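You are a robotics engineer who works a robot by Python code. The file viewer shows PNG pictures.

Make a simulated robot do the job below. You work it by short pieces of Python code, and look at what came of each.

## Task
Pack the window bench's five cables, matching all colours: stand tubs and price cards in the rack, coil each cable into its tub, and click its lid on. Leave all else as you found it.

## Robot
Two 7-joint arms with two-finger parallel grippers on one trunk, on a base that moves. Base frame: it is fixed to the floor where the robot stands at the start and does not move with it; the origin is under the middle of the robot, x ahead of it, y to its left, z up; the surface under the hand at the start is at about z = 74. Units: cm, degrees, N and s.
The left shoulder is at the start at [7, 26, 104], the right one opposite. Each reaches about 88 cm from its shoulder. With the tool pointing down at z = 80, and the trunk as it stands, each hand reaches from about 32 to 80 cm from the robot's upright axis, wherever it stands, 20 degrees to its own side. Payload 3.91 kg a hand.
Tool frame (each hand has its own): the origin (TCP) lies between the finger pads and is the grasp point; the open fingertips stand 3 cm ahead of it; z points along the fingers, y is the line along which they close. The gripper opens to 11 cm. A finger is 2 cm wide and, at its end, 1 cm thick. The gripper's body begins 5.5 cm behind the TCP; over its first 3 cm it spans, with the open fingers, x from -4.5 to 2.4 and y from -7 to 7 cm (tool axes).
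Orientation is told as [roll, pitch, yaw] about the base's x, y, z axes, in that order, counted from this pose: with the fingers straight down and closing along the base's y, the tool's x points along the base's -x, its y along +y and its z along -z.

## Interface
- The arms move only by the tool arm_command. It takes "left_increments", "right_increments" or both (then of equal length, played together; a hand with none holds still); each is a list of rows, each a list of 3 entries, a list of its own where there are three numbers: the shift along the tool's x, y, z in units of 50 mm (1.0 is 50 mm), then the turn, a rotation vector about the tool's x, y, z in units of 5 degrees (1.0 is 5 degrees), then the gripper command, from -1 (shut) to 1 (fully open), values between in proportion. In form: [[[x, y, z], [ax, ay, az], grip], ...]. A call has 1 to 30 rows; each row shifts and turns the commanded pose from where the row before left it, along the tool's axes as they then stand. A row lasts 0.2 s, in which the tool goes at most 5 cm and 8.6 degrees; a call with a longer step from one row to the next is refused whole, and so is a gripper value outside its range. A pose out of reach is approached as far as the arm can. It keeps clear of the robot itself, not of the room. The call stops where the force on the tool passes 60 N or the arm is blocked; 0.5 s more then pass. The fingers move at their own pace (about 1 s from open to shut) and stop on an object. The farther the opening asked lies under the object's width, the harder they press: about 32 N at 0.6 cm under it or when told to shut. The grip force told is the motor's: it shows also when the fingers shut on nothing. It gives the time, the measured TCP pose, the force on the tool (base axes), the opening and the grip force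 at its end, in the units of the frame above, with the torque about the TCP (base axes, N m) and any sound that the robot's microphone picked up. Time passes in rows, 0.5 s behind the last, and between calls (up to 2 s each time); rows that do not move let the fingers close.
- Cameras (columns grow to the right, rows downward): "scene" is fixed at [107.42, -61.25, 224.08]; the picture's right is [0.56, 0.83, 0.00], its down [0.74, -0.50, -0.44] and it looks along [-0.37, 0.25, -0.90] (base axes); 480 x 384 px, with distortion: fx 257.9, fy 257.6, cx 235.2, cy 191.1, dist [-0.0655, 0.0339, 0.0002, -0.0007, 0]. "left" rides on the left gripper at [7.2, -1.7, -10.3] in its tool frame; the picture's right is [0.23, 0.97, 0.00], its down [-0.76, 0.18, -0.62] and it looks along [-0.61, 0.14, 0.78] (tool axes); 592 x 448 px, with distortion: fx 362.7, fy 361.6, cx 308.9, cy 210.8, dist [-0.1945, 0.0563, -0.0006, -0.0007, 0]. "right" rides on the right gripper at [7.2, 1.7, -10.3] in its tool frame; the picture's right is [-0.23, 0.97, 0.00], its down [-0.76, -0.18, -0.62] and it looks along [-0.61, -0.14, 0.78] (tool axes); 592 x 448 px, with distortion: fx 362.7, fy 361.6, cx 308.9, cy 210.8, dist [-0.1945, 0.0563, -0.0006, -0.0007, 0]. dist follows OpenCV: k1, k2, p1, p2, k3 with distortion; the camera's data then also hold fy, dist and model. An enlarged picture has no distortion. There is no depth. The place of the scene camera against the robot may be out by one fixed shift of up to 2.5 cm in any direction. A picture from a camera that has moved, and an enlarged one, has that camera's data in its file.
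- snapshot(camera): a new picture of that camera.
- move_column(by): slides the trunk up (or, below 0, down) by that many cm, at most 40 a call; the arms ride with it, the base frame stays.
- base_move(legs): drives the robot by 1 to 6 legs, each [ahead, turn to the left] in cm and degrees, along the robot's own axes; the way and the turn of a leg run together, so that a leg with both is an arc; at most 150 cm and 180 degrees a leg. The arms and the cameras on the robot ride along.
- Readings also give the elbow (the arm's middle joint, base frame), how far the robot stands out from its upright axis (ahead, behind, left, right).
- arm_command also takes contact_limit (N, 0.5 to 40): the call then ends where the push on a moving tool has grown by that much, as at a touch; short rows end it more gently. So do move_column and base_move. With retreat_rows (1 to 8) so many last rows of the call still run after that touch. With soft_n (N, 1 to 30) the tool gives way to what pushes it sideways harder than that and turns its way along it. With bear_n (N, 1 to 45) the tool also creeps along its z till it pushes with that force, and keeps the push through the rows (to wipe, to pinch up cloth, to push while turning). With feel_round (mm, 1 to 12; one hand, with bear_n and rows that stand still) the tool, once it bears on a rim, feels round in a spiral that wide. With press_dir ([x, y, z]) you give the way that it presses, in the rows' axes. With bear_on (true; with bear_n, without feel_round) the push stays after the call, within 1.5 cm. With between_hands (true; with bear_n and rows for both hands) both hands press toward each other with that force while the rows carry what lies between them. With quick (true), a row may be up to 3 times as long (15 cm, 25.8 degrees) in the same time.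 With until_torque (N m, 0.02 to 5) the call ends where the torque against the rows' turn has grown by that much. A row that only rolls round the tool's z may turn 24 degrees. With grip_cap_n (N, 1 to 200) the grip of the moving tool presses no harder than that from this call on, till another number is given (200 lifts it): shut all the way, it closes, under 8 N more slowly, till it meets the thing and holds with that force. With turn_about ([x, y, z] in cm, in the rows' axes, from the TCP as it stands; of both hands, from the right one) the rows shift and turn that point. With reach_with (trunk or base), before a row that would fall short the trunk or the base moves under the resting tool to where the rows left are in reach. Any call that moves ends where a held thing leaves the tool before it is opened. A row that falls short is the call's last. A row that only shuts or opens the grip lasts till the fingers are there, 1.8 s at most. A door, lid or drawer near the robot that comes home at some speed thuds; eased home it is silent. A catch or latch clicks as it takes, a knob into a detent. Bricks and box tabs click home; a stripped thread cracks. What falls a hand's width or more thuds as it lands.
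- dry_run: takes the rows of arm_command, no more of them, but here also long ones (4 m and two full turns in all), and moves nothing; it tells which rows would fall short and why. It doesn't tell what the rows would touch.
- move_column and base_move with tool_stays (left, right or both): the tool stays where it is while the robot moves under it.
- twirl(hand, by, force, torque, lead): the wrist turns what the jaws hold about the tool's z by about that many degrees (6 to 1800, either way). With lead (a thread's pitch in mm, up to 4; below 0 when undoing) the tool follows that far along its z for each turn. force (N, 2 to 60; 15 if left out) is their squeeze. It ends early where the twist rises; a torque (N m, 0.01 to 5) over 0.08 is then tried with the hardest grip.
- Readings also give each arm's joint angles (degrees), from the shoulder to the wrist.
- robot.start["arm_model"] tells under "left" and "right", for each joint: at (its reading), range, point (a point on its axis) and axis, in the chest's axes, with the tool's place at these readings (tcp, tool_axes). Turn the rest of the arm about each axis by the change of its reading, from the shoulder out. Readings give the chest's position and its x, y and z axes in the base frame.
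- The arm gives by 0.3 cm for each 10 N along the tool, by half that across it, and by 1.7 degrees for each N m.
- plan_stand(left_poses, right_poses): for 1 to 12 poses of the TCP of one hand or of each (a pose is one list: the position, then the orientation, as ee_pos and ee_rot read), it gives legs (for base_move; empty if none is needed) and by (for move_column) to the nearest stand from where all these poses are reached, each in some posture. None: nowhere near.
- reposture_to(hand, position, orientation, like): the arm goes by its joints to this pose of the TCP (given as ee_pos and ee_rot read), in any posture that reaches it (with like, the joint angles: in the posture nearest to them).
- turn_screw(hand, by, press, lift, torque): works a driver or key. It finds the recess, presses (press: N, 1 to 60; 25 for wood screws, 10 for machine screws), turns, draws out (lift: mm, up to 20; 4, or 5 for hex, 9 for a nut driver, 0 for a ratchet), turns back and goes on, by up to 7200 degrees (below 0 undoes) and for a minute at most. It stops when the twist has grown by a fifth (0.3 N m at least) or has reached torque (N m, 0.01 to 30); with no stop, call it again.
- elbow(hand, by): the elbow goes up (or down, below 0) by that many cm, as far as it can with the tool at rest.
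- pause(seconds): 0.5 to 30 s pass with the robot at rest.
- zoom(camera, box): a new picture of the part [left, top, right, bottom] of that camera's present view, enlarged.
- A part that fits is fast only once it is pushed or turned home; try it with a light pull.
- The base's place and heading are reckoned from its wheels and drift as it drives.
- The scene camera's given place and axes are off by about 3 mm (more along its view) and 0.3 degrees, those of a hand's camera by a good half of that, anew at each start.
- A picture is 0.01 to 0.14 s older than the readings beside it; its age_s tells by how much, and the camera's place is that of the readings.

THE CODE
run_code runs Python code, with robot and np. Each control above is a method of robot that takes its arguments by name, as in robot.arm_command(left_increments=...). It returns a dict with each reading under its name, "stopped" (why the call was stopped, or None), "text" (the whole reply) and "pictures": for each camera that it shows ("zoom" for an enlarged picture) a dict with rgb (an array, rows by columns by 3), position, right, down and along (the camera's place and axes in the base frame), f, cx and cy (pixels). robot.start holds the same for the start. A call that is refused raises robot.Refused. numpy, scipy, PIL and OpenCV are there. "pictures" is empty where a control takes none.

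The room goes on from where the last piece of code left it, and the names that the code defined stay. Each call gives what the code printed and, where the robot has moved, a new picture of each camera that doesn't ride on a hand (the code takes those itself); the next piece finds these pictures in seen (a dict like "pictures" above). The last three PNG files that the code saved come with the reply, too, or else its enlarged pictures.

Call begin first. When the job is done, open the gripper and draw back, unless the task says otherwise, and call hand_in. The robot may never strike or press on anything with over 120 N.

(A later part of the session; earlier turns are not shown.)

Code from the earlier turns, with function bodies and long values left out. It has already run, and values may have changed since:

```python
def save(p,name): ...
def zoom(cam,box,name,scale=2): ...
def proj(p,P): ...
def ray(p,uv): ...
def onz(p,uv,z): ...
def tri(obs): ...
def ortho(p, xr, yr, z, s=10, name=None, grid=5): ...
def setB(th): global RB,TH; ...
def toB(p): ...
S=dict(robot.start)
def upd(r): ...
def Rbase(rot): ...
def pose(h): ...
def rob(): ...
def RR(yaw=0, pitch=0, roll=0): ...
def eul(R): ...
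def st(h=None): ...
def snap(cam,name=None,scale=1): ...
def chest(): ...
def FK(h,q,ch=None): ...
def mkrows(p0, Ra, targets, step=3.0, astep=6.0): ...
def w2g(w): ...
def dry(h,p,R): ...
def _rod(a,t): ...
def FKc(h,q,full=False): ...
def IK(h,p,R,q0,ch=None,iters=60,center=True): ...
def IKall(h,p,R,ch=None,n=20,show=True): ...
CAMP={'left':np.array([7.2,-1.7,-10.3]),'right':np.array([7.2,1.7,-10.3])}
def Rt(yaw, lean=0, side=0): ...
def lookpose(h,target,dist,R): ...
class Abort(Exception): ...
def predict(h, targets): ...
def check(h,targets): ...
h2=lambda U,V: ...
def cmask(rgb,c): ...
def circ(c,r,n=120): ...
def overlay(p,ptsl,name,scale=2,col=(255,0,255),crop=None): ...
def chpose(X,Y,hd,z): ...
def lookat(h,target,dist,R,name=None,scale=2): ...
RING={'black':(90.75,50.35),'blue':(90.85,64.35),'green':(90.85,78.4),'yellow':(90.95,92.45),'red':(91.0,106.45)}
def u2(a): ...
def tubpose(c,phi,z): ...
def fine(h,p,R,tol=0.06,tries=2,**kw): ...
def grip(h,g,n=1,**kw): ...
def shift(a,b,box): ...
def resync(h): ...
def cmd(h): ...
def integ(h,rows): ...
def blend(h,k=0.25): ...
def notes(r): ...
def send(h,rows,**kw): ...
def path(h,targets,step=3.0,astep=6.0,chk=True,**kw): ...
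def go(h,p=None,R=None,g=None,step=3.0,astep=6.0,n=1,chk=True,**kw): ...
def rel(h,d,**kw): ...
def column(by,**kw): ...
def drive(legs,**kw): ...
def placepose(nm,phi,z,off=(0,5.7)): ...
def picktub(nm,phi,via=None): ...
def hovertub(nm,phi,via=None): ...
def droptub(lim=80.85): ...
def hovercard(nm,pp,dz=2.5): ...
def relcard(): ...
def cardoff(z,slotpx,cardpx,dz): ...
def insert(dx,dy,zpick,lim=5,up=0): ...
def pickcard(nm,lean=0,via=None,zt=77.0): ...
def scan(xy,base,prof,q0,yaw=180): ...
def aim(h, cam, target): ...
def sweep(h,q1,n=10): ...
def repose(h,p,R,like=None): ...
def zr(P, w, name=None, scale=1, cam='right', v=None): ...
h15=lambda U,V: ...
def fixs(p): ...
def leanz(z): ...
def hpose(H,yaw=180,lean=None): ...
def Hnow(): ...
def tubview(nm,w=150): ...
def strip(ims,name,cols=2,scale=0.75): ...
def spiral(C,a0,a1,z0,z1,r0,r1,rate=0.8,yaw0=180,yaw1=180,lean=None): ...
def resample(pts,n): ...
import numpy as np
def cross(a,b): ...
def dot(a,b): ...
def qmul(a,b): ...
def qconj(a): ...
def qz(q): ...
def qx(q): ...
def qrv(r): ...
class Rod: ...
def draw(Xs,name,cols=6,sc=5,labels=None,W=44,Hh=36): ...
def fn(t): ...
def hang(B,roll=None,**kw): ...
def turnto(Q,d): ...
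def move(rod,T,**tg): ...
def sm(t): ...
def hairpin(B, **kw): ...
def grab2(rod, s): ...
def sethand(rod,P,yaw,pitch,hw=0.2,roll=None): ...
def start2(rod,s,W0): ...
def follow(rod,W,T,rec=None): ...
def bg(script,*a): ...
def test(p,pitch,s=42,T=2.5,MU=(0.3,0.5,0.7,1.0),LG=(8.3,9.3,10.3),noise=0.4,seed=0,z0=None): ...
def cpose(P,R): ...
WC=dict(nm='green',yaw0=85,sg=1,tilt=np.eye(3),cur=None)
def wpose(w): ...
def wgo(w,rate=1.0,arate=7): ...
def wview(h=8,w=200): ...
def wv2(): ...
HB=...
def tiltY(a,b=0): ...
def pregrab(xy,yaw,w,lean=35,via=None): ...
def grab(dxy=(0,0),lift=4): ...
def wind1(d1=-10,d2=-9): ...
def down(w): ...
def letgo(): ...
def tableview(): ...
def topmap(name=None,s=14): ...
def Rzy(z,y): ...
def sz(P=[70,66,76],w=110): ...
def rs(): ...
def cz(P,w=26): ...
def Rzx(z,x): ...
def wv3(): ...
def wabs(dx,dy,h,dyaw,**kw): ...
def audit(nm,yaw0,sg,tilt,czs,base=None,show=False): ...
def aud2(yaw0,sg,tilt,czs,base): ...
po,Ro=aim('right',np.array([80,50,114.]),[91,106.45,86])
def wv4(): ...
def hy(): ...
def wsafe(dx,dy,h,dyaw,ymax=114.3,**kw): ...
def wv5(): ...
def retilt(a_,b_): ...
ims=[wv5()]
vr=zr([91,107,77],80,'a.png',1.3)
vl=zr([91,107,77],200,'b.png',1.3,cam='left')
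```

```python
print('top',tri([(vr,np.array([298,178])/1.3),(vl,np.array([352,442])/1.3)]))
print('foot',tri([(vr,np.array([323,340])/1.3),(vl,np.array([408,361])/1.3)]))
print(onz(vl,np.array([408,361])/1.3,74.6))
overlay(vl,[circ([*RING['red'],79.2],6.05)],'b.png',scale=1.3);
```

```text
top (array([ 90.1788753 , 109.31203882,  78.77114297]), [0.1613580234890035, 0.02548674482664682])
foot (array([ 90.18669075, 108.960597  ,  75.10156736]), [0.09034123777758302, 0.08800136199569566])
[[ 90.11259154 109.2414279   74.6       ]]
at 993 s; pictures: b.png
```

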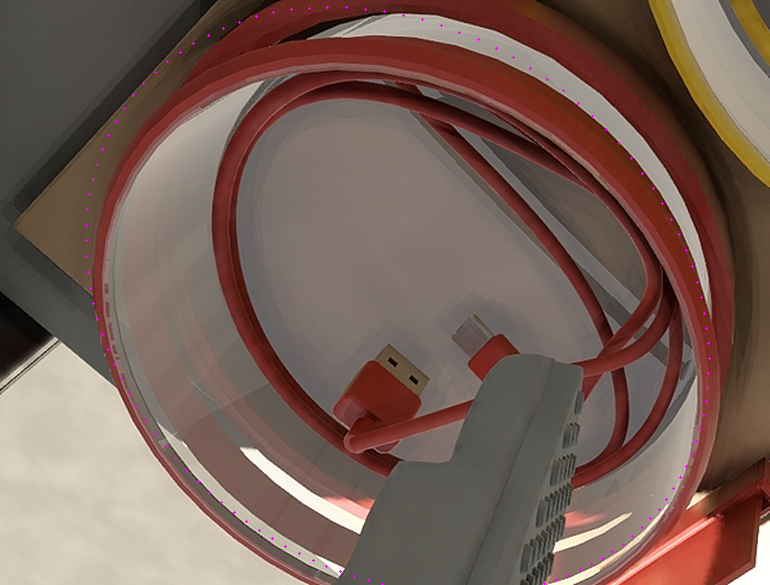

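```python
Rq=tiltY(12,6)@Rt(100)
def tip(P,R): return np.array(P,float)-R@np.array([0,0,3.15]),R
for P in[(90.1,109.2,81),(92.8,108.4,76.8)]:
    p_,_=tip(P,Rq);H=p_+HB@Rq.T;print(H[:,1].max())
go('left',*tip((90.1,109.2,81),Rq),-1,step=1.2);grip('left',-1,n=2);ims=[wv5()]
go('left',*tip((90.3,109.2,78.7),Rq),step=0.3,contact_limit=3);st('left')
path('left',[(*tip((91.6,108.9,78.0),Rq),-1),(*tip((92.6,108.5,76.9),Rq),-1)],step=0.3,chk=False,contact_limit=4);st('left');ims.append(wv5())
rel('left',[0,-0.5,4],step=0.6);rel('left',[-2,-5,6],step=1);ims.append(wv5());strip(ims,'a.png',3,0.9)
```

```text
111.82505853074433
111.02505853074433
  >> stopped in row 8 (left hand): the force on the tool changed by as much as was asked; the commanded pose now lies on the row's line, as far along as the tool got
  STOPPED stopped in row 8 (left hand): the force on the tool changed by as much as was asked; the commanded pose now lies on the row's line, as far along as the tool got
left p [ 90.07 108.7   81.9 ] rpy [ -8.  -10.6 101.4] F [-0.3  0.3  1.3] w 0.03 gf 21.7 q [78.6, 38.0, -133.7, 38.1, -44.0, 17.4, -152.3] elb [ 68.  95. 119.]
  >> stopped in row 4 (left hand): the force on the tool changed by as much as was asked; the commanded pose now lies on the row's line, as far along as the tool got
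  STOPPED stopped in row 4 (left hand): the force on the tool changed by as much as was asked; the commanded pose now lies on the row's line, as far along as the tool got
left p [ 90.31 108.37  82.03] rpy [ -8.1 -10.6 101.4] F [-0.5 -0.   2. ] w 0.03 gf 21.9 q [78.1, 36.9, -134.1, 36.4, -44.0, 18.4, -152.3] elb [ 68.  95. 119.]
at 1004 s; pictures: scene, a.png
```

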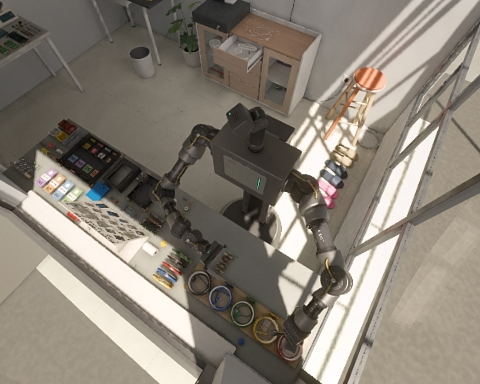

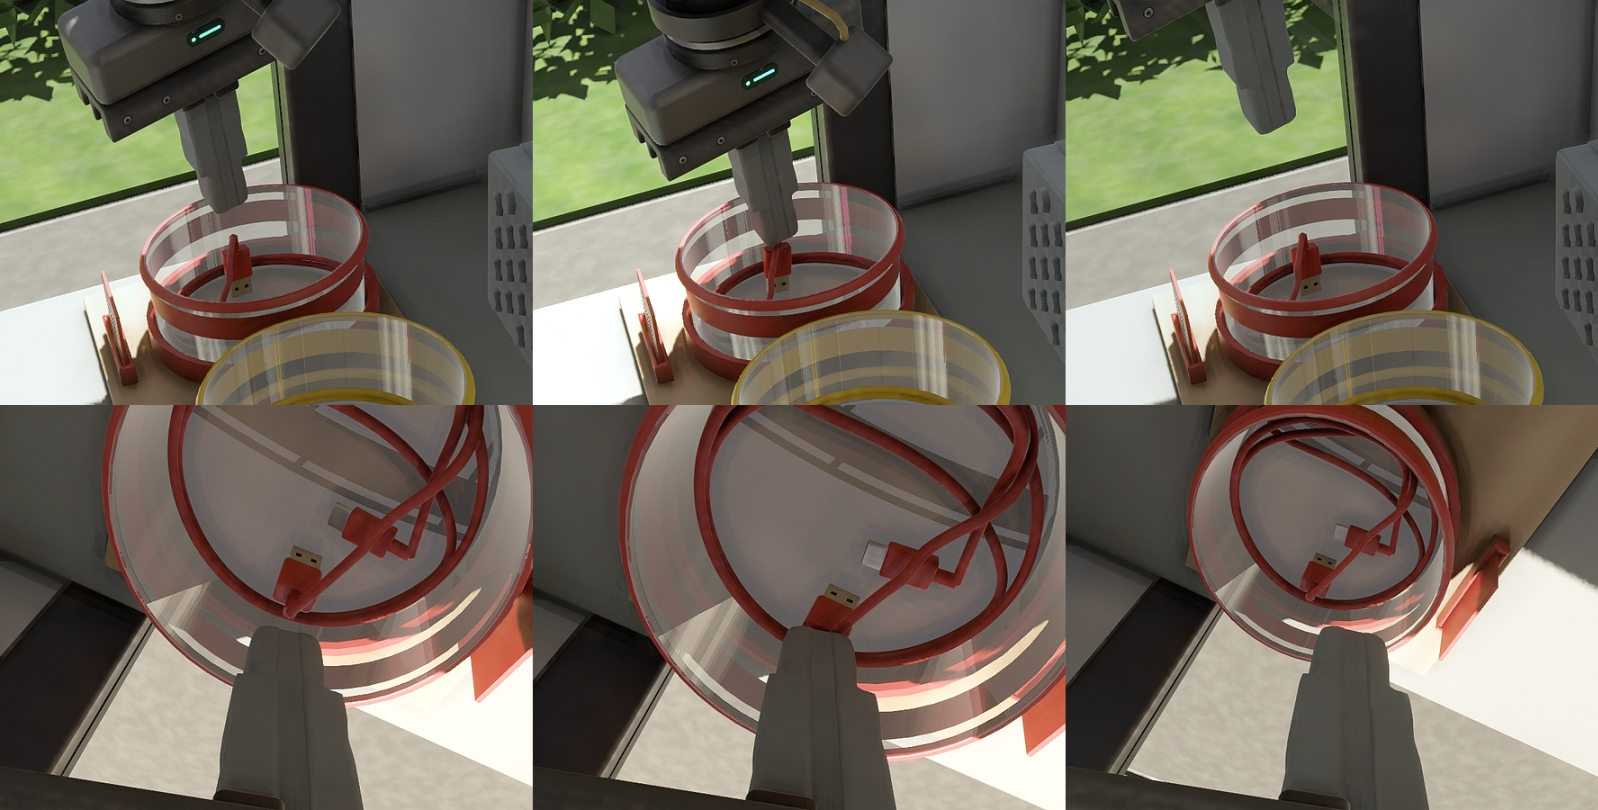

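```python
go('left',*tip((88.1,108.5,81),Rq),-1,step=1.2)
go('left',*tip((88.1,108.6,77.7),Rq),step=0.4,contact_limit=3);st('left');ims=[wv5()]
go('left',*tip((91.9,108.8,77.6),Rq),step=0.4,contact_limit=3);st('left');ims.append(wv5())
go('left',*tip((92.5,108.6,76.5),Rq),step=0.3,contact_limit=3);st('left')
rel('left',[0,-0.5,4],step=0.6);rel('left',[-2,-5,6],step=1);ims.append(wv5());strip(ims,'a.png',3,0.9)
```

```text
left p [ 87.81 107.93  80.6 ] rpy [ -8.2 -10.8 101.1] F [-0.5  0.5  0.4] w 0.03 gf 21.9 q [78.9, 42.9, -128.7, 48.2, -45.0, 8.4, -152.6] elb [ 66.  98. 120.]
left p [ 91.44 107.99  80.69] rpy [ -8.2 -10.7 101.4] F [0.1 0.3 1.4] w 0.03 gf 22.2 q [72.8, 31.7, -134.1, 23.9, -43.5, 24.3, -154.4] elb [ 69.  92. 116.]
  >> stopped in row 5 (left hand): the force on the tool changed by as much as was asked; the commanded pose now lies on the row's line, as far along as the tool got
  STOPPED stopped in row 5 (left hand): the force on the tool changed by as much as was asked; the commanded pose now lies on the row's line, as far along as the tool got
left p [ 92.01 107.97  79.82] rpy [ -8.2 -10.7 101.4] F [0.6 0.3 0.3] w 0.03 gf 22.2 q [69.6, 27.9, -140.5, 15.8, -39.6, 32.0, -150.4] elb [ 69.  90. 114.]
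at 1017 s; pictures: scene, a.png
```

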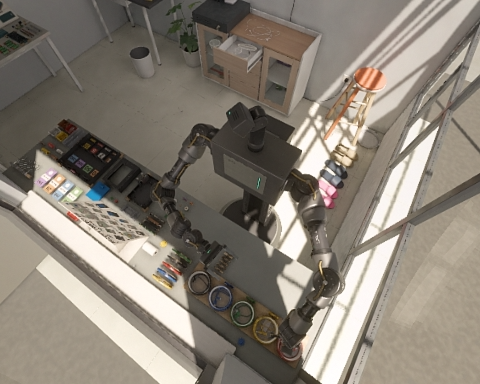

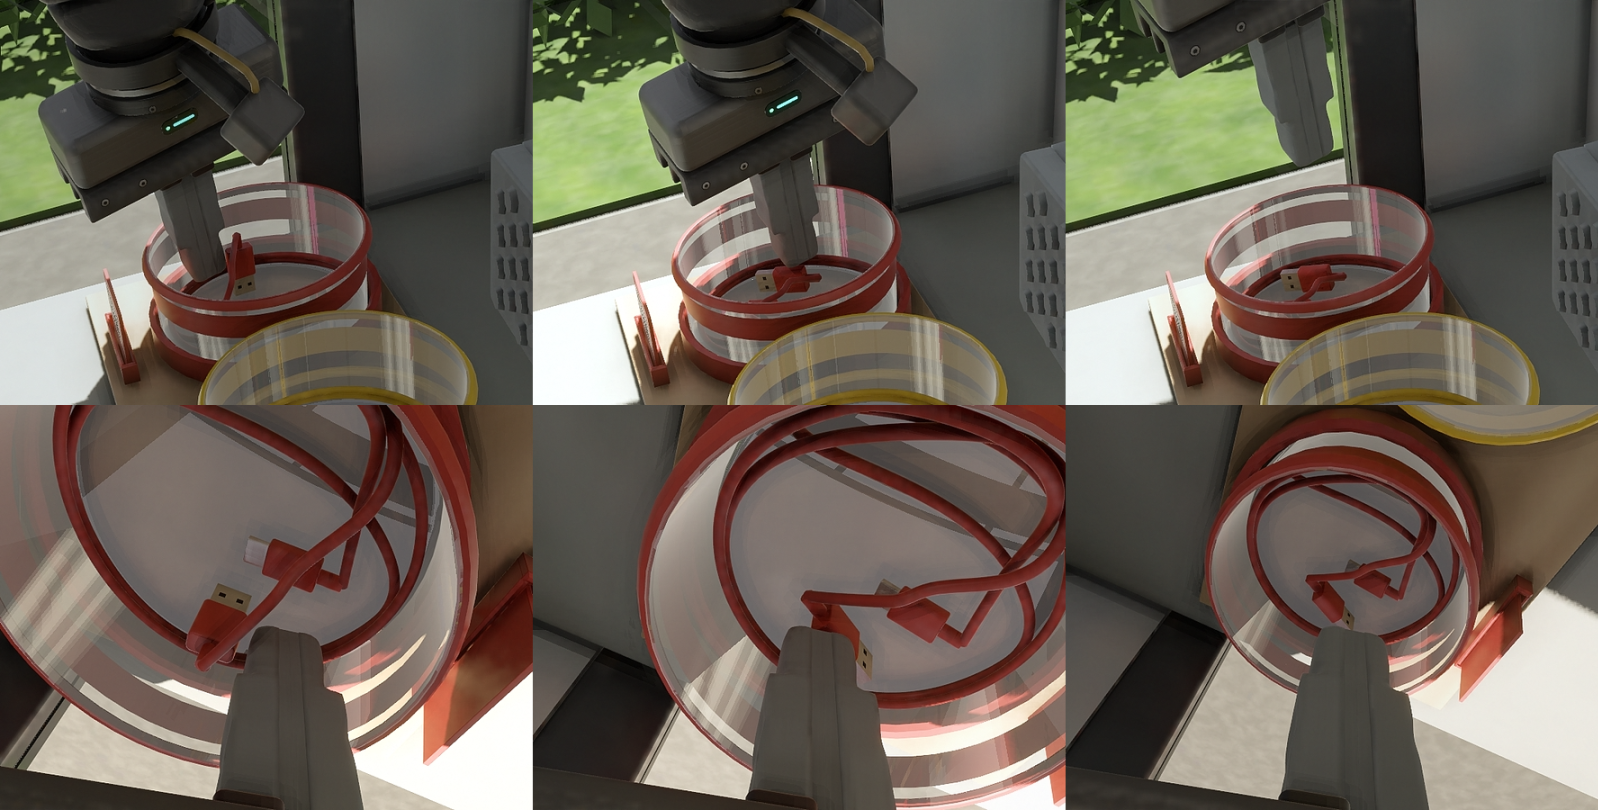

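```python
path('left',[(np.array([84,98,98.]),Rt(140,5),w2g(6)),(np.array([76,92,105.]),Rt(190,10),1)],step=2);st('left')
LV=[]
po,Ro=aim('right',np.array([60,22,104.]),[90,35,83]);print(po)
go('right',po,Ro,step=2.5);st('right')
LV.append(zr([92,35,82],260,'a.png',2));snap('right','b.png',1);
```

```text
Traceback (most recent call last):
  File "code172", line 1, in <module>
    path('left',[(np.array([84,98,98.]),Rt(140,5),w2g(6)),(np.array([76,92,105.]),Rt(190,10),1)],step=2);st('left')
    ~~~~^^^^^^^^^^^^^^^^^^^^^^^^^^^^^^^^^^^^^^^^^^^^^^^^^^^^^^^^^^^^^^^^^^^^^^^^^^^^^^^^^^^^^^^^^^^^^^^^
  File "code25", line 36, in path
    if chk: check(h,targets)
            ~~~~~^^^^^^^^^^^
  File "code11", line 22, in check
    if eY>106: raise Abort('elbow Y %.0f'%eY)
               ^^^^^^^^^^^^^^^^^^^^^^^^^^^^^^
Abort: elbow Y 107
at 1017 s; pictures: scene
```

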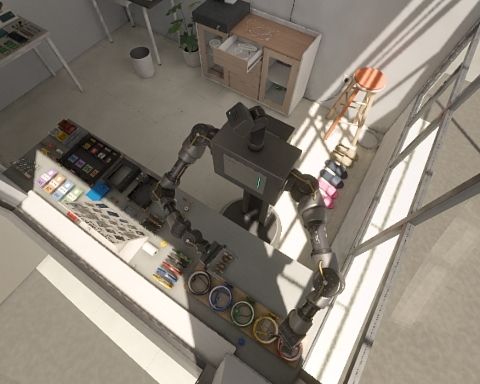

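```python
LV=[]
po,Ro=aim('right',np.array([60,22,104.]),[90,35,83]);print(po)
go('right',po,Ro,step=2.5);st('right')
path('left',[(np.array([88,96,98.]),Rt(140,0),w2g(6)),(np.array([88,80,103.]),Rt(180,0),1)],step=2);st('left')
LV.append(zr([92,35,82],260,'a.png',2));snap('right','b.png',1);
```

```text
[66.91384769 27.67589292 95.01095391]
right p [66.97 27.64 95.05] rpy [  -0.2   79.2 -151.9] F [ 0.2 -0.2 -0.2] w 10.97 gf 0.1 q [-13.2, 50.4, -53.0, 136.5, 34.4, -17.2, -164.9] elb [ 34.  -6. 102.]
left p [ 88.01  79.93 102.99] rpy [ -0.2  -0.4 180. ] F [-0.9  0.4  0.7] w 10.96 gf 0.1 q [106.2, 34.9, -117.2, 87.7, -73.1, 14.1, -38.6] elb [ 69.  93. 135.]
at 1024 s; pictures: scene, a.png, b.png
```

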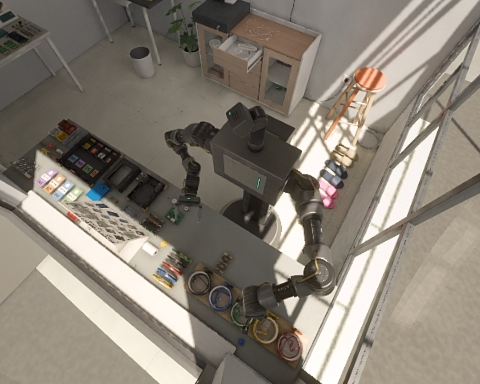

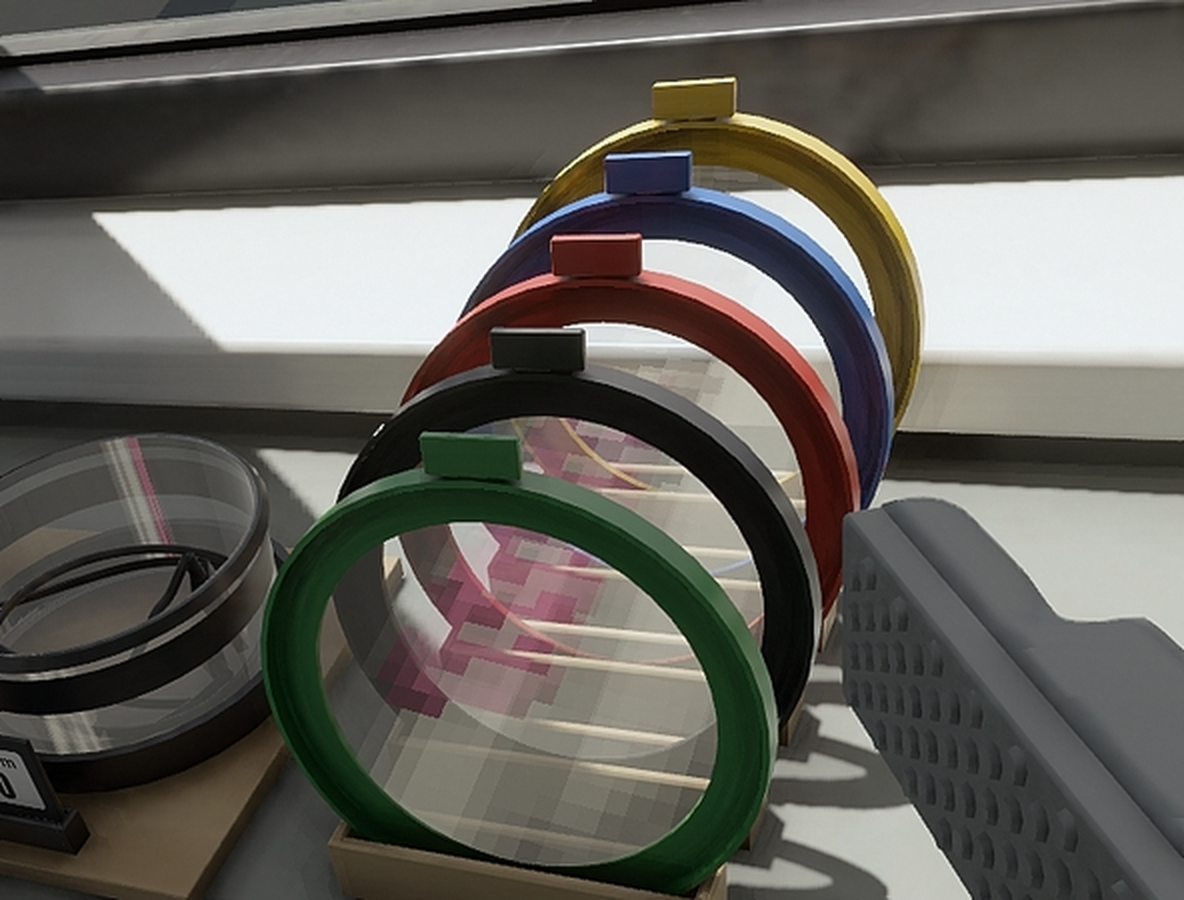

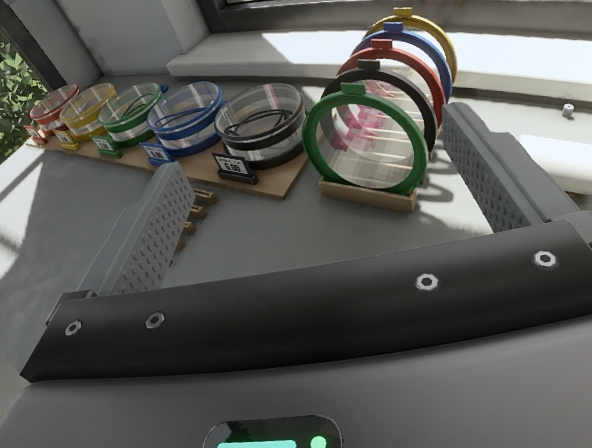

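```python
for cam,yaw,lean in[([92,62,104],90,55),([92,60,108],90,45),([92,58,110],90,35)]:
    Rq=Rt(yaw,lean);p_=np.array(cam)-Rq@CAMP['left']
    try: check('left',[(p_,Rq,1)]);print(np.round(p_,1),'ok',np.round(predict('left',[(p_,Rq,1)])[0]))
    except Abort as e: print(str(e)[:200])
vs=fixs(zr([93,35,82],50,'a.png',2,cam='scene'))
am=robot.start['arm_model']['left'];print(am.keys() if isinstance(am,dict) else type(am))
P_,R_,pts=FK('left',np.array(S['left_joint angles']));print(np.round((pts-P_)@R_,1))
```

```text
[90.3 57.7 92.2] ok [  72.   31.  -96.   74.  -32.   30. -131.]
[90.3 57.8 95.6] ok [  79.   30.  -96.   79.  -42.   23. -127.]
[90.3 58.  97.4] ok [  86.   27.  -99.   81.  -49.   18. -122.]
dict_keys(['at', 'range', 'point', 'axis', 'slides', 'tcp', 'tool_axes'])
[[-50.5  13.5 -24.4]
 [-50.5   6.3 -24.4]
 [-41.6  -0.3 -27.1]
 [-19.  -13.3 -32.3]
 [ -1.5   1.2 -26.5]
 [  0.   -0.  -19. ]
 [  0.   -0.  -13.5]]
at 1024 s; pictures: scene, a.png
```

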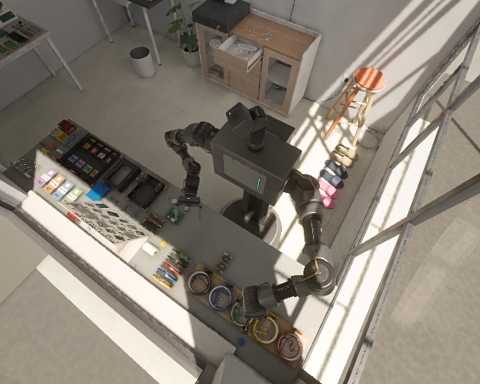

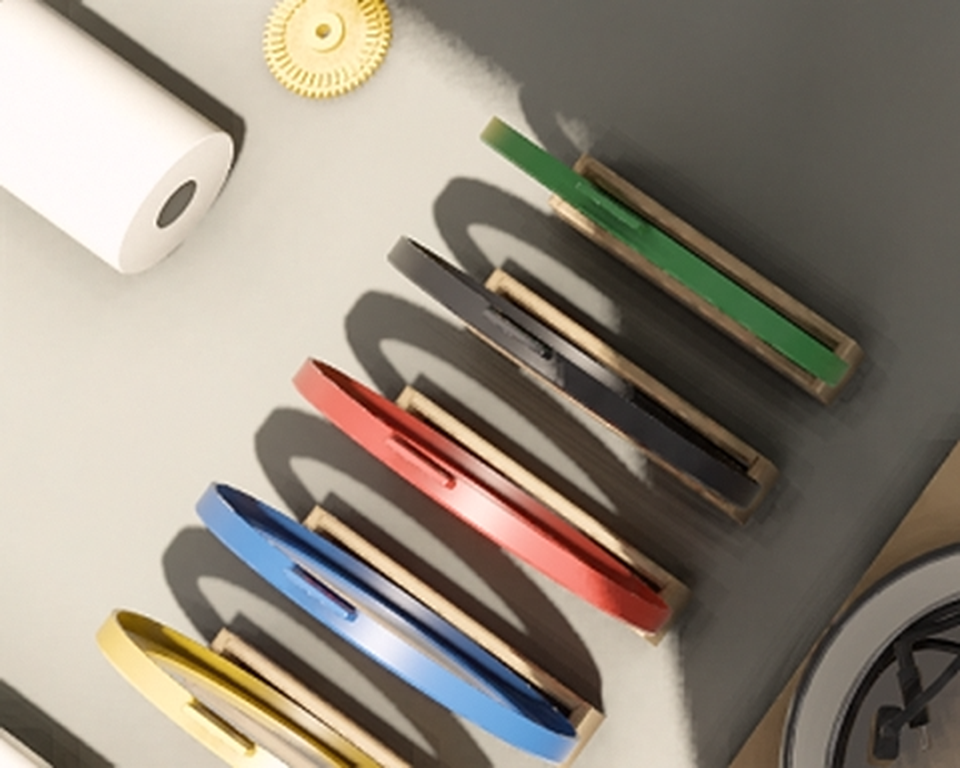

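```python
Rq=Rt(90,50);p_=np.array([90,60,104])-Rq@CAMP['left']
path('left',[(np.array([88,66,101.]),Rt(130,25),1),(p_,Rq,1,3)],step=2);st('left')
LV.append(zr([92,35,83],300,'a.png',2,cam='left'))
LV.append(zr([86,35,86],110,'b.png',1.6,cam='left'))
```

```text
left p [88.4  56.73 91.91] rpy [-0.4 50.1 89.7] F [-0.4 -0.1  0.2] w 10.96 gf 0.2 q [81.0, 29.9, -113.6, 81.6, -19.1, 25.3, -119.7] elb [ 71.  90. 121.]
at 1029 s; pictures: scene, a.png, b.png
```

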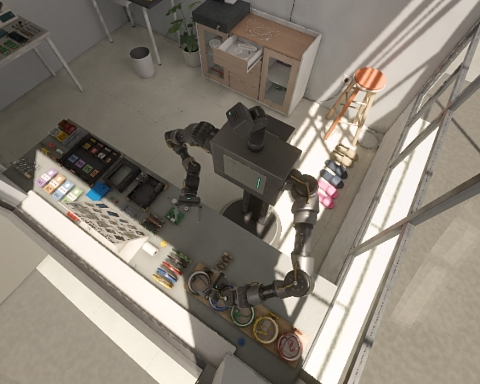

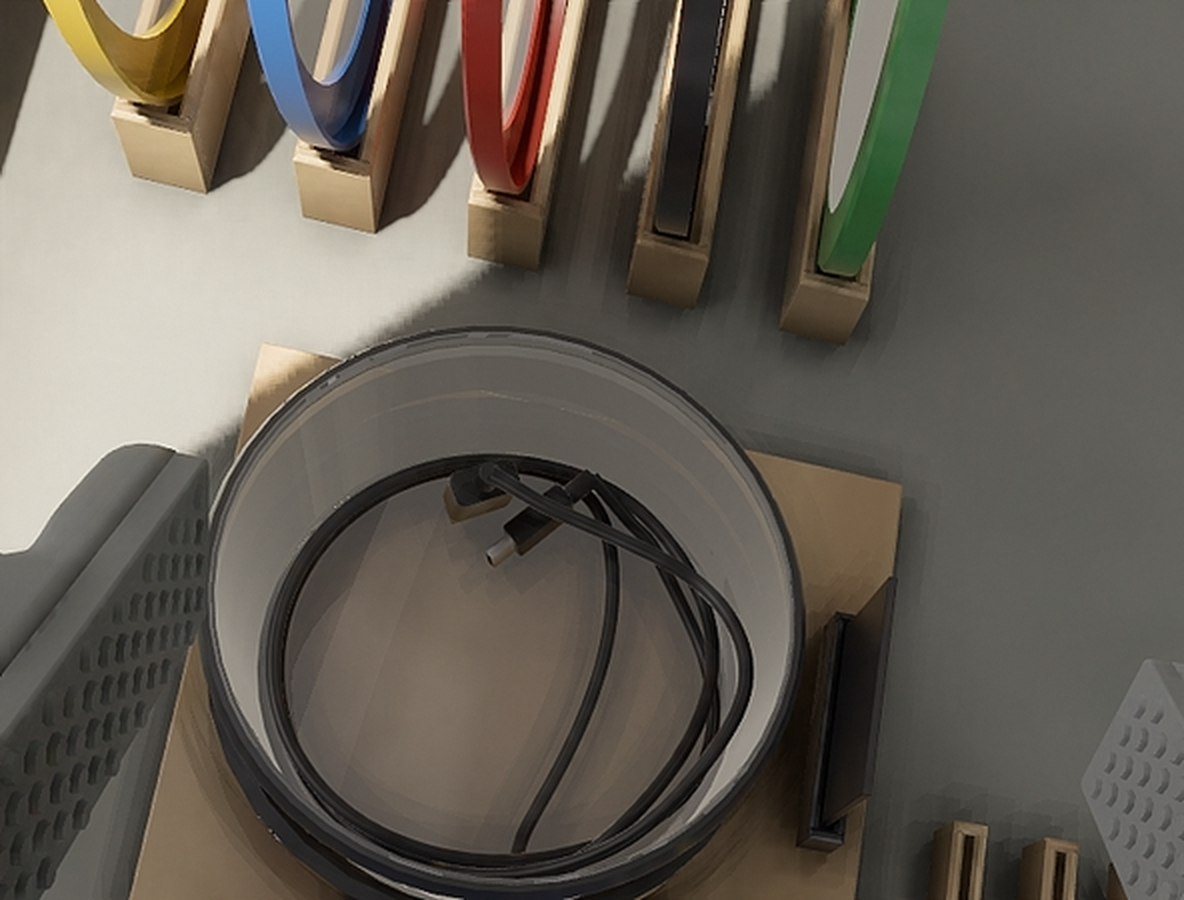

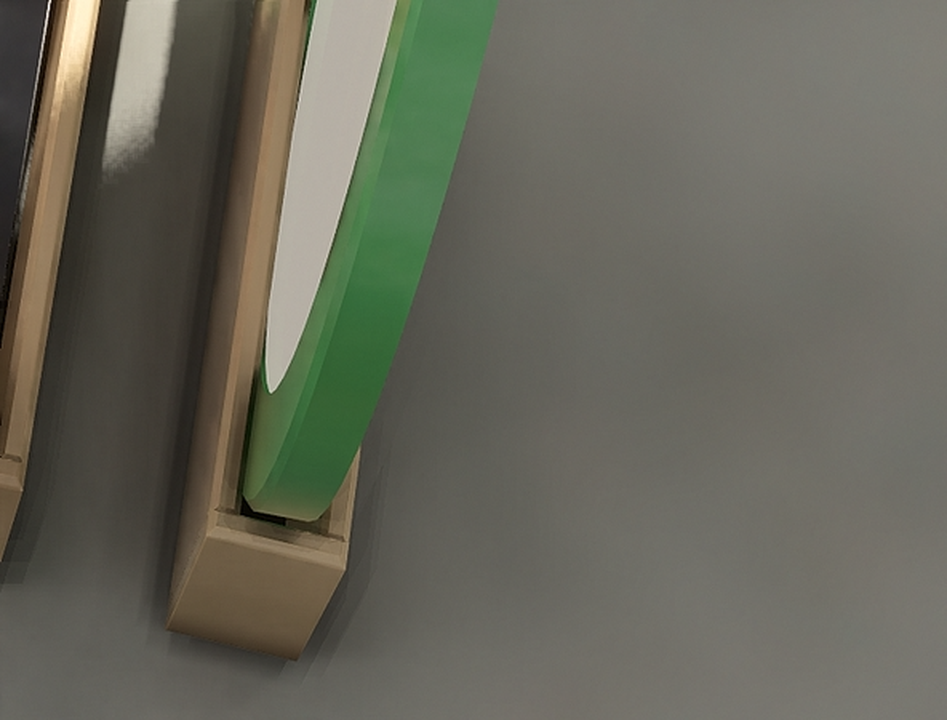

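```python
Rq=Rt(90,78);p_=np.array([90,66,103])-Rq@CAMP['left']
go('left',p_,Rq,step=2);st('left')
LV.append(zr([92,35,83],260,'a.png',2,cam='left'))
LV.append(zr([86,35,86],100,'b.png',1.6,cam='left'))
vr=zr([92,48,77],100,'c.png',1.3)
```

```text
left p [88.44 57.31 93.88] rpy [-1.  78.  88.6] F [-0.4  0.3 -0.4] w 10.96 gf 0.1 q [65.9, 34.0, -101.5, 72.9, -1.6, 46.1, -121.7] elb [ 67.  92. 114.]
at 1030 s; pictures: scene, a.png, b.png, c.png
```

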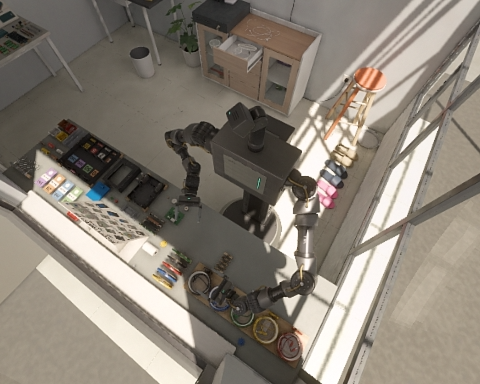

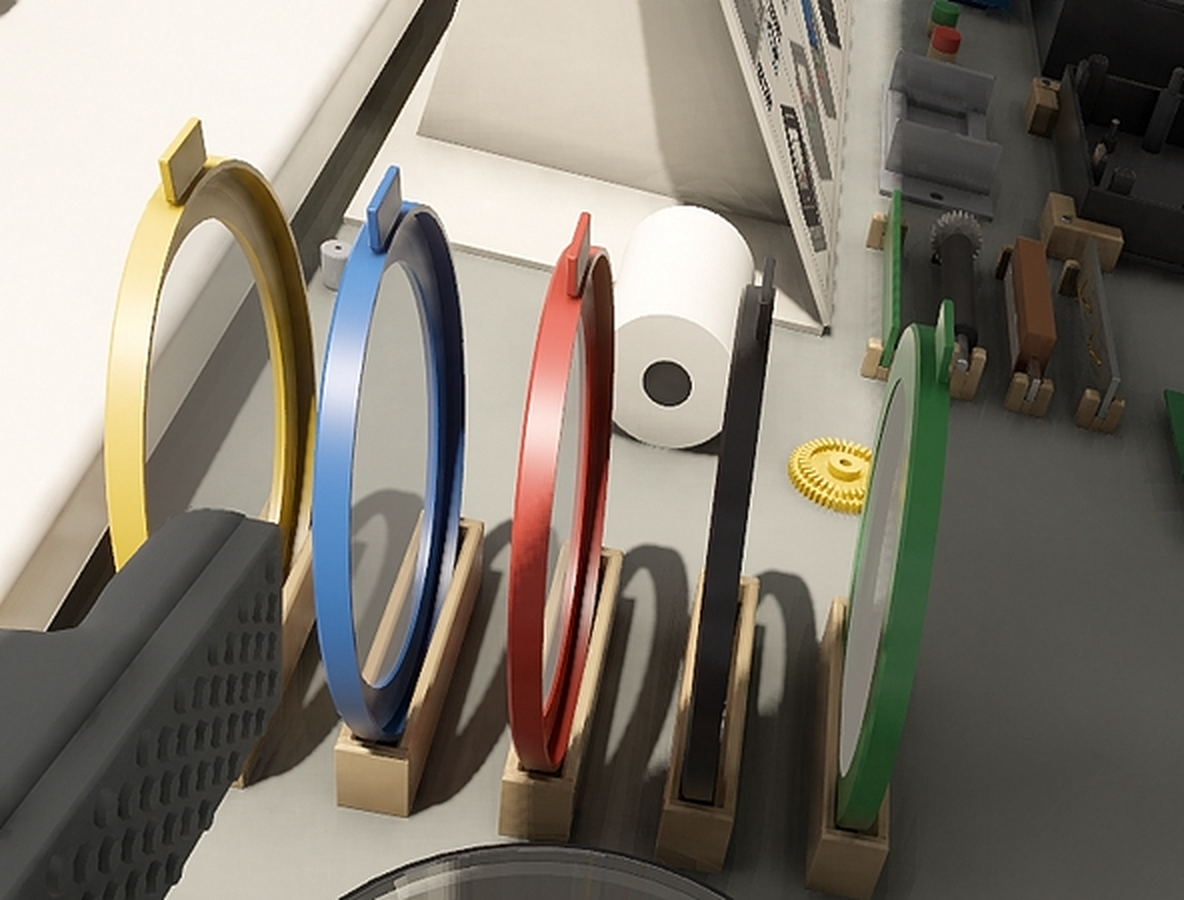

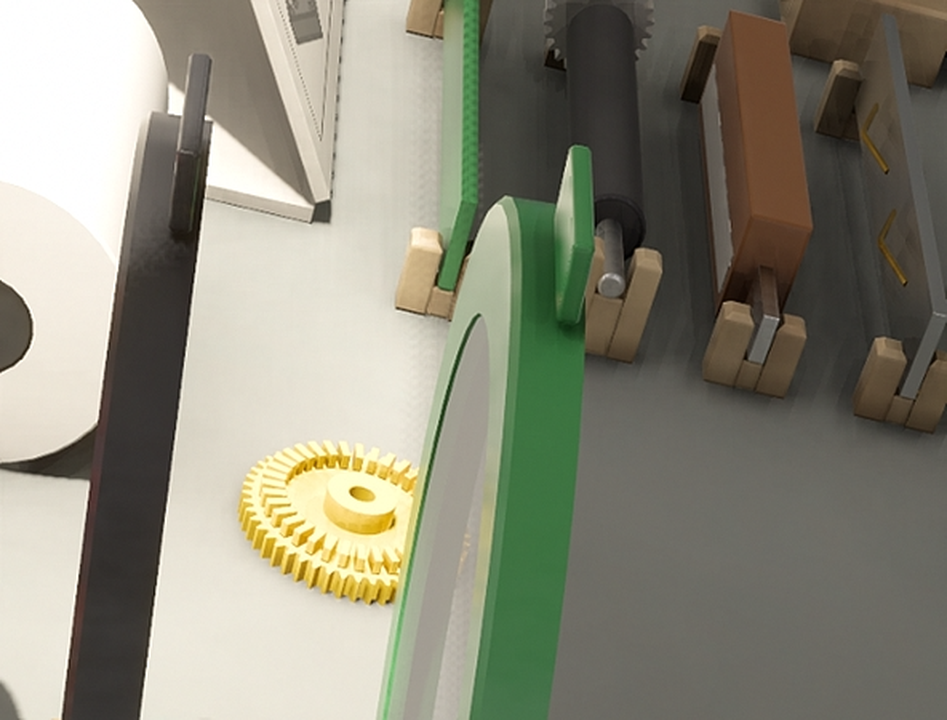

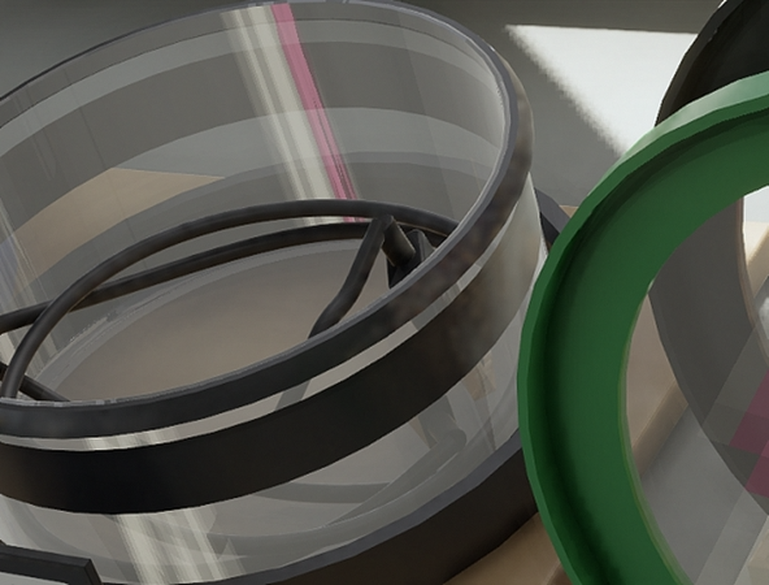

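```python
Rpx=dict(green=[(420,434),(521,440),(424,476)],black=[(490,329),(584,330),(493,369)],red=[(551,235),(641,235),(553,275)],blue=[(605,155),(691,152),(607,194)],yellow=[(653,82),(736,77),(654,120)])
Lpx=dict(green=[(946,333),(947,302),(941,381)],black=[(765,290),(770,258),(761,338)],red=[(571,250),(586,214),(574,296)],blue=[(371,208),(396,168),(378,252)],yellow=[(164,160),(197,120),(174,203)])
TAB={}
for k in Rpx:
    o=[tri([(LV[0],np.array(a_)/2),(LV[3],np.array(b_)/2)]) for a_,b_ in zip(Rpx[k],Lpx[k])]
    TAB[k]=(o[0][0]+o[1][0])/2;print(k,[np.round(x_[0],2).tolist() for x_ in o],np.round(o[0][1],1))
print('plug',tri([(LV[1],np.array([490,470])/2),(vr,np.array([385,220])/1.3)]))
# rim of black tub from two views
from scipy.optimize import least_squares
def fitcirc(obs,x0,free=(0,1,2,3)):
    x0=np.array(x0,float)
    def f(z):
        x_=x0.copy();x_[list(free)]=z;r=[]
        for v_,uv in obs:
            Pp=onz(v_,np.array(uv,float),x_[2]);r+=list(np.hypot(Pp[:,0]-x_[0],Pp[:,1]-x_[1])-x_[3])
        return r
    s_=least_squares(f,x0[list(free)]);x0[list(free)]=s_.x;return x0,np.std(s_.fun)
overlay(LV[1],[circ([*RING['black'],79.2],6.05),circ([*RING['black'],79.6],6.05)],'a.png',scale=2);
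```

```text
green [[85.32, 35.09, 87.91], [85.29, 32.93, 87.72], [85.18, 35.15, 86.92]] [2.  1.9]
black [[89.38, 35.07, 87.95], [89.43, 32.96, 87.78], [89.3, 35.12, 86.96]] [0.4 0.4]
red [[93.56, 35.12, 87.92], [93.57, 32.96, 87.8], [93.43, 35.13, 86.98]] [1.8 2.1]
blue [[97.7, 35.14, 87.87], [97.7, 32.95, 87.81], [97.58, 35.1, 86.96]] [3.  3.8]
yellow [[101.82, 35.14, 87.88], [101.86, 32.94, 87.83], [101.73, 35.11, 86.99]] [3.8 5.2]
plug (array([91.85076358, 47.49790652, 78.79905562]), [2.283430965289272, 4.163192873457134])
at 1030 s; pictures: a.png
```

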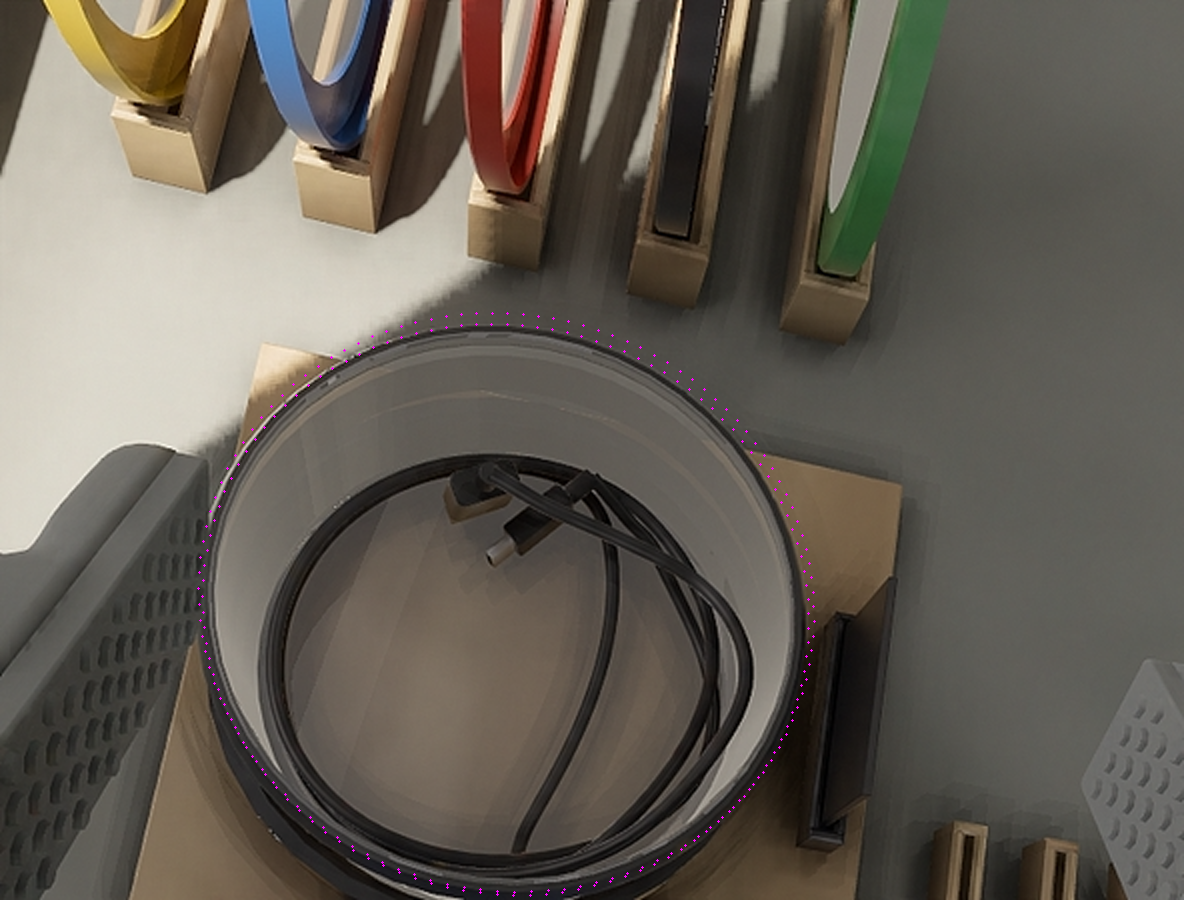

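```python
WC.update(nm='black');Rq=Rt(146,0)
path('left',[(np.array([89,54,94.]),Rt(120,30),-1),(*tip((90.0,46.6,82),Rq),-1,3)],step=1.5);ims=[wv5()]
go('left',*tip((90.0,46.6,77.6),Rq),step=0.4,contact_limit=3);st('left');ims.append(wv5())
go('left',*tip((92.0,49.6,77.4),Rq),step=0.4,contact_limit=3);st('left');ims.append(wv5())
strip(ims,'a.png',3,0.9)
```

```text
>> stopped in row 11 (left hand): the force on the tool changed by as much as was asked; the commanded pose now lies on the row's line, as far along as the tool got
  STOPPED stopped in row 11 (left hand): the force on the tool changed by as much as was asked; the commanded pose now lies on the row's line, as far along as the tool got
left p [89.95 46.61 81.06] rpy [  0.    0.2 146.2] F [-0.2  0.9  0.3] w 0.0 gf 24.9 q [73.8, -21.5, -128.3, 22.6, -61.7, 22.1, -69.1] elb [ 70.  58. 116.]
  >> stopped in row 5 (left hand): the force on the tool changed by as much as was asked; the commanded pose now lies on the row's line, as far along as the tool got
  STOPPED stopped in row 5 (left hand): the force on the tool changed by as much as was asked; the commanded pose now lies on the row's line, as far along as the tool got
left p [90.51 47.58 81.08] rpy [0.000e+00 1.000e-01 1.462e+02] F [-1.   0.5  0.1] w 0.0 gf 25.4 q [74.3, -20.6, -131.3, 23.8, -59.7, 24.5, -67.5] elb [ 71.  58. 116.]
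at 1039 s; pictures: scene, a.png
```

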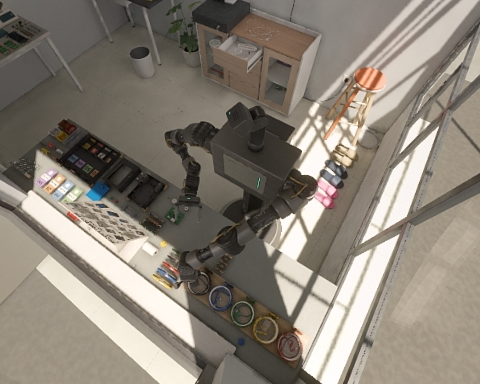

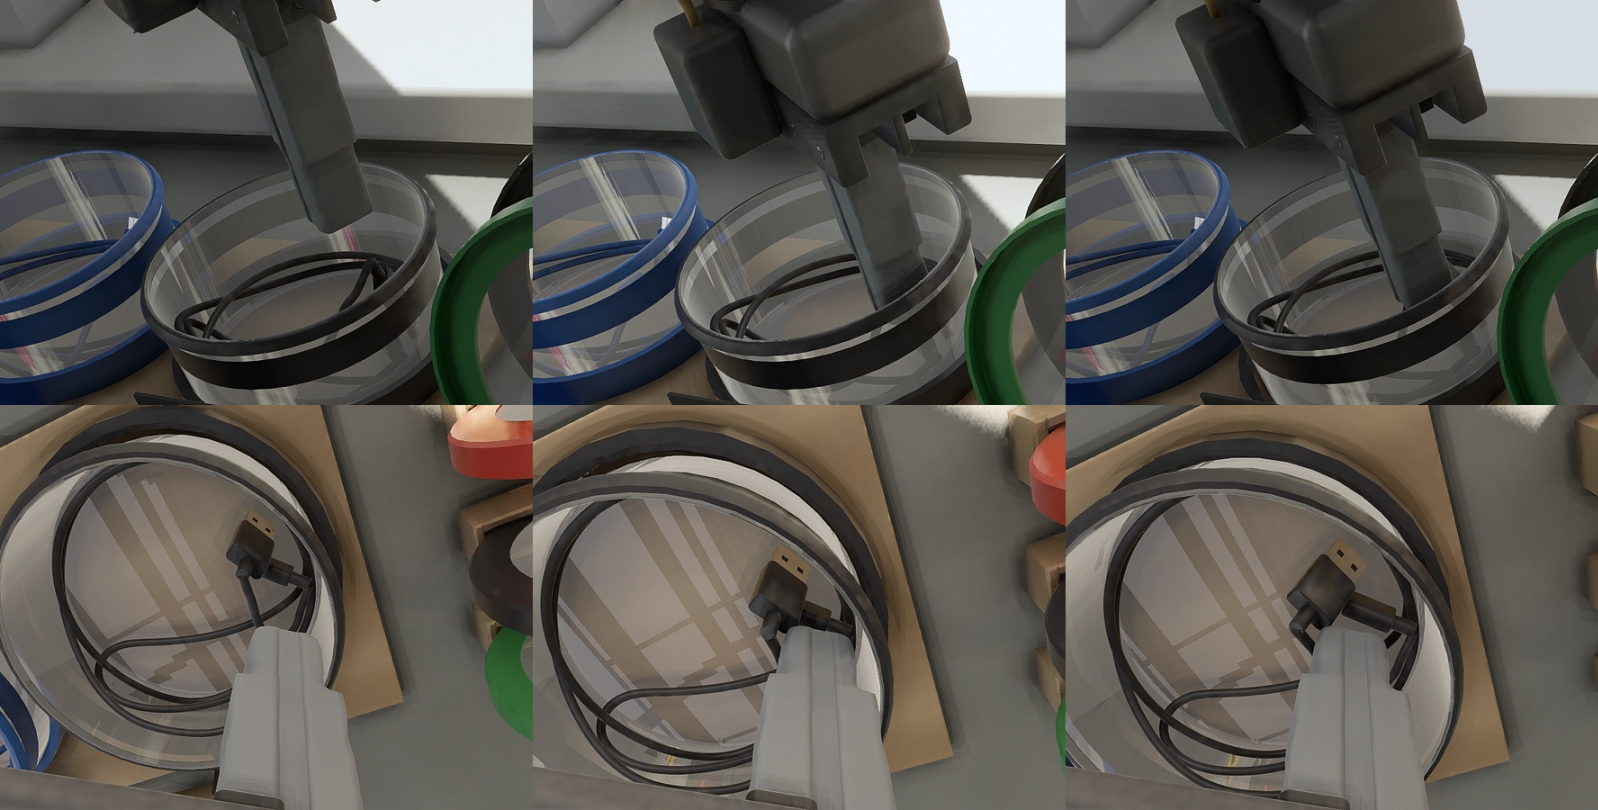

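```python
go('left',*tip((90.8,50.2,77.3),Rq),step=0.35,contact_limit=6);st('left');ims=[wv5()]
rel('left',[0,0,4.5],step=0.6);ims.append(wv5());strip(ims,'a.png',2,1.1)
```

```text
left p [90.91 50.19 80.38] rpy [ 0.000e+00 -1.000e-01  1.458e+02] F [-0.4  0.6  0.2] w 0.0 gf 24.9 q [74.9, -15.7, -127.3, 29.6, -59.4, 19.7, -69.1] elb [ 72.  61. 117.]
at 1043 s; pictures: scene, a.png
```

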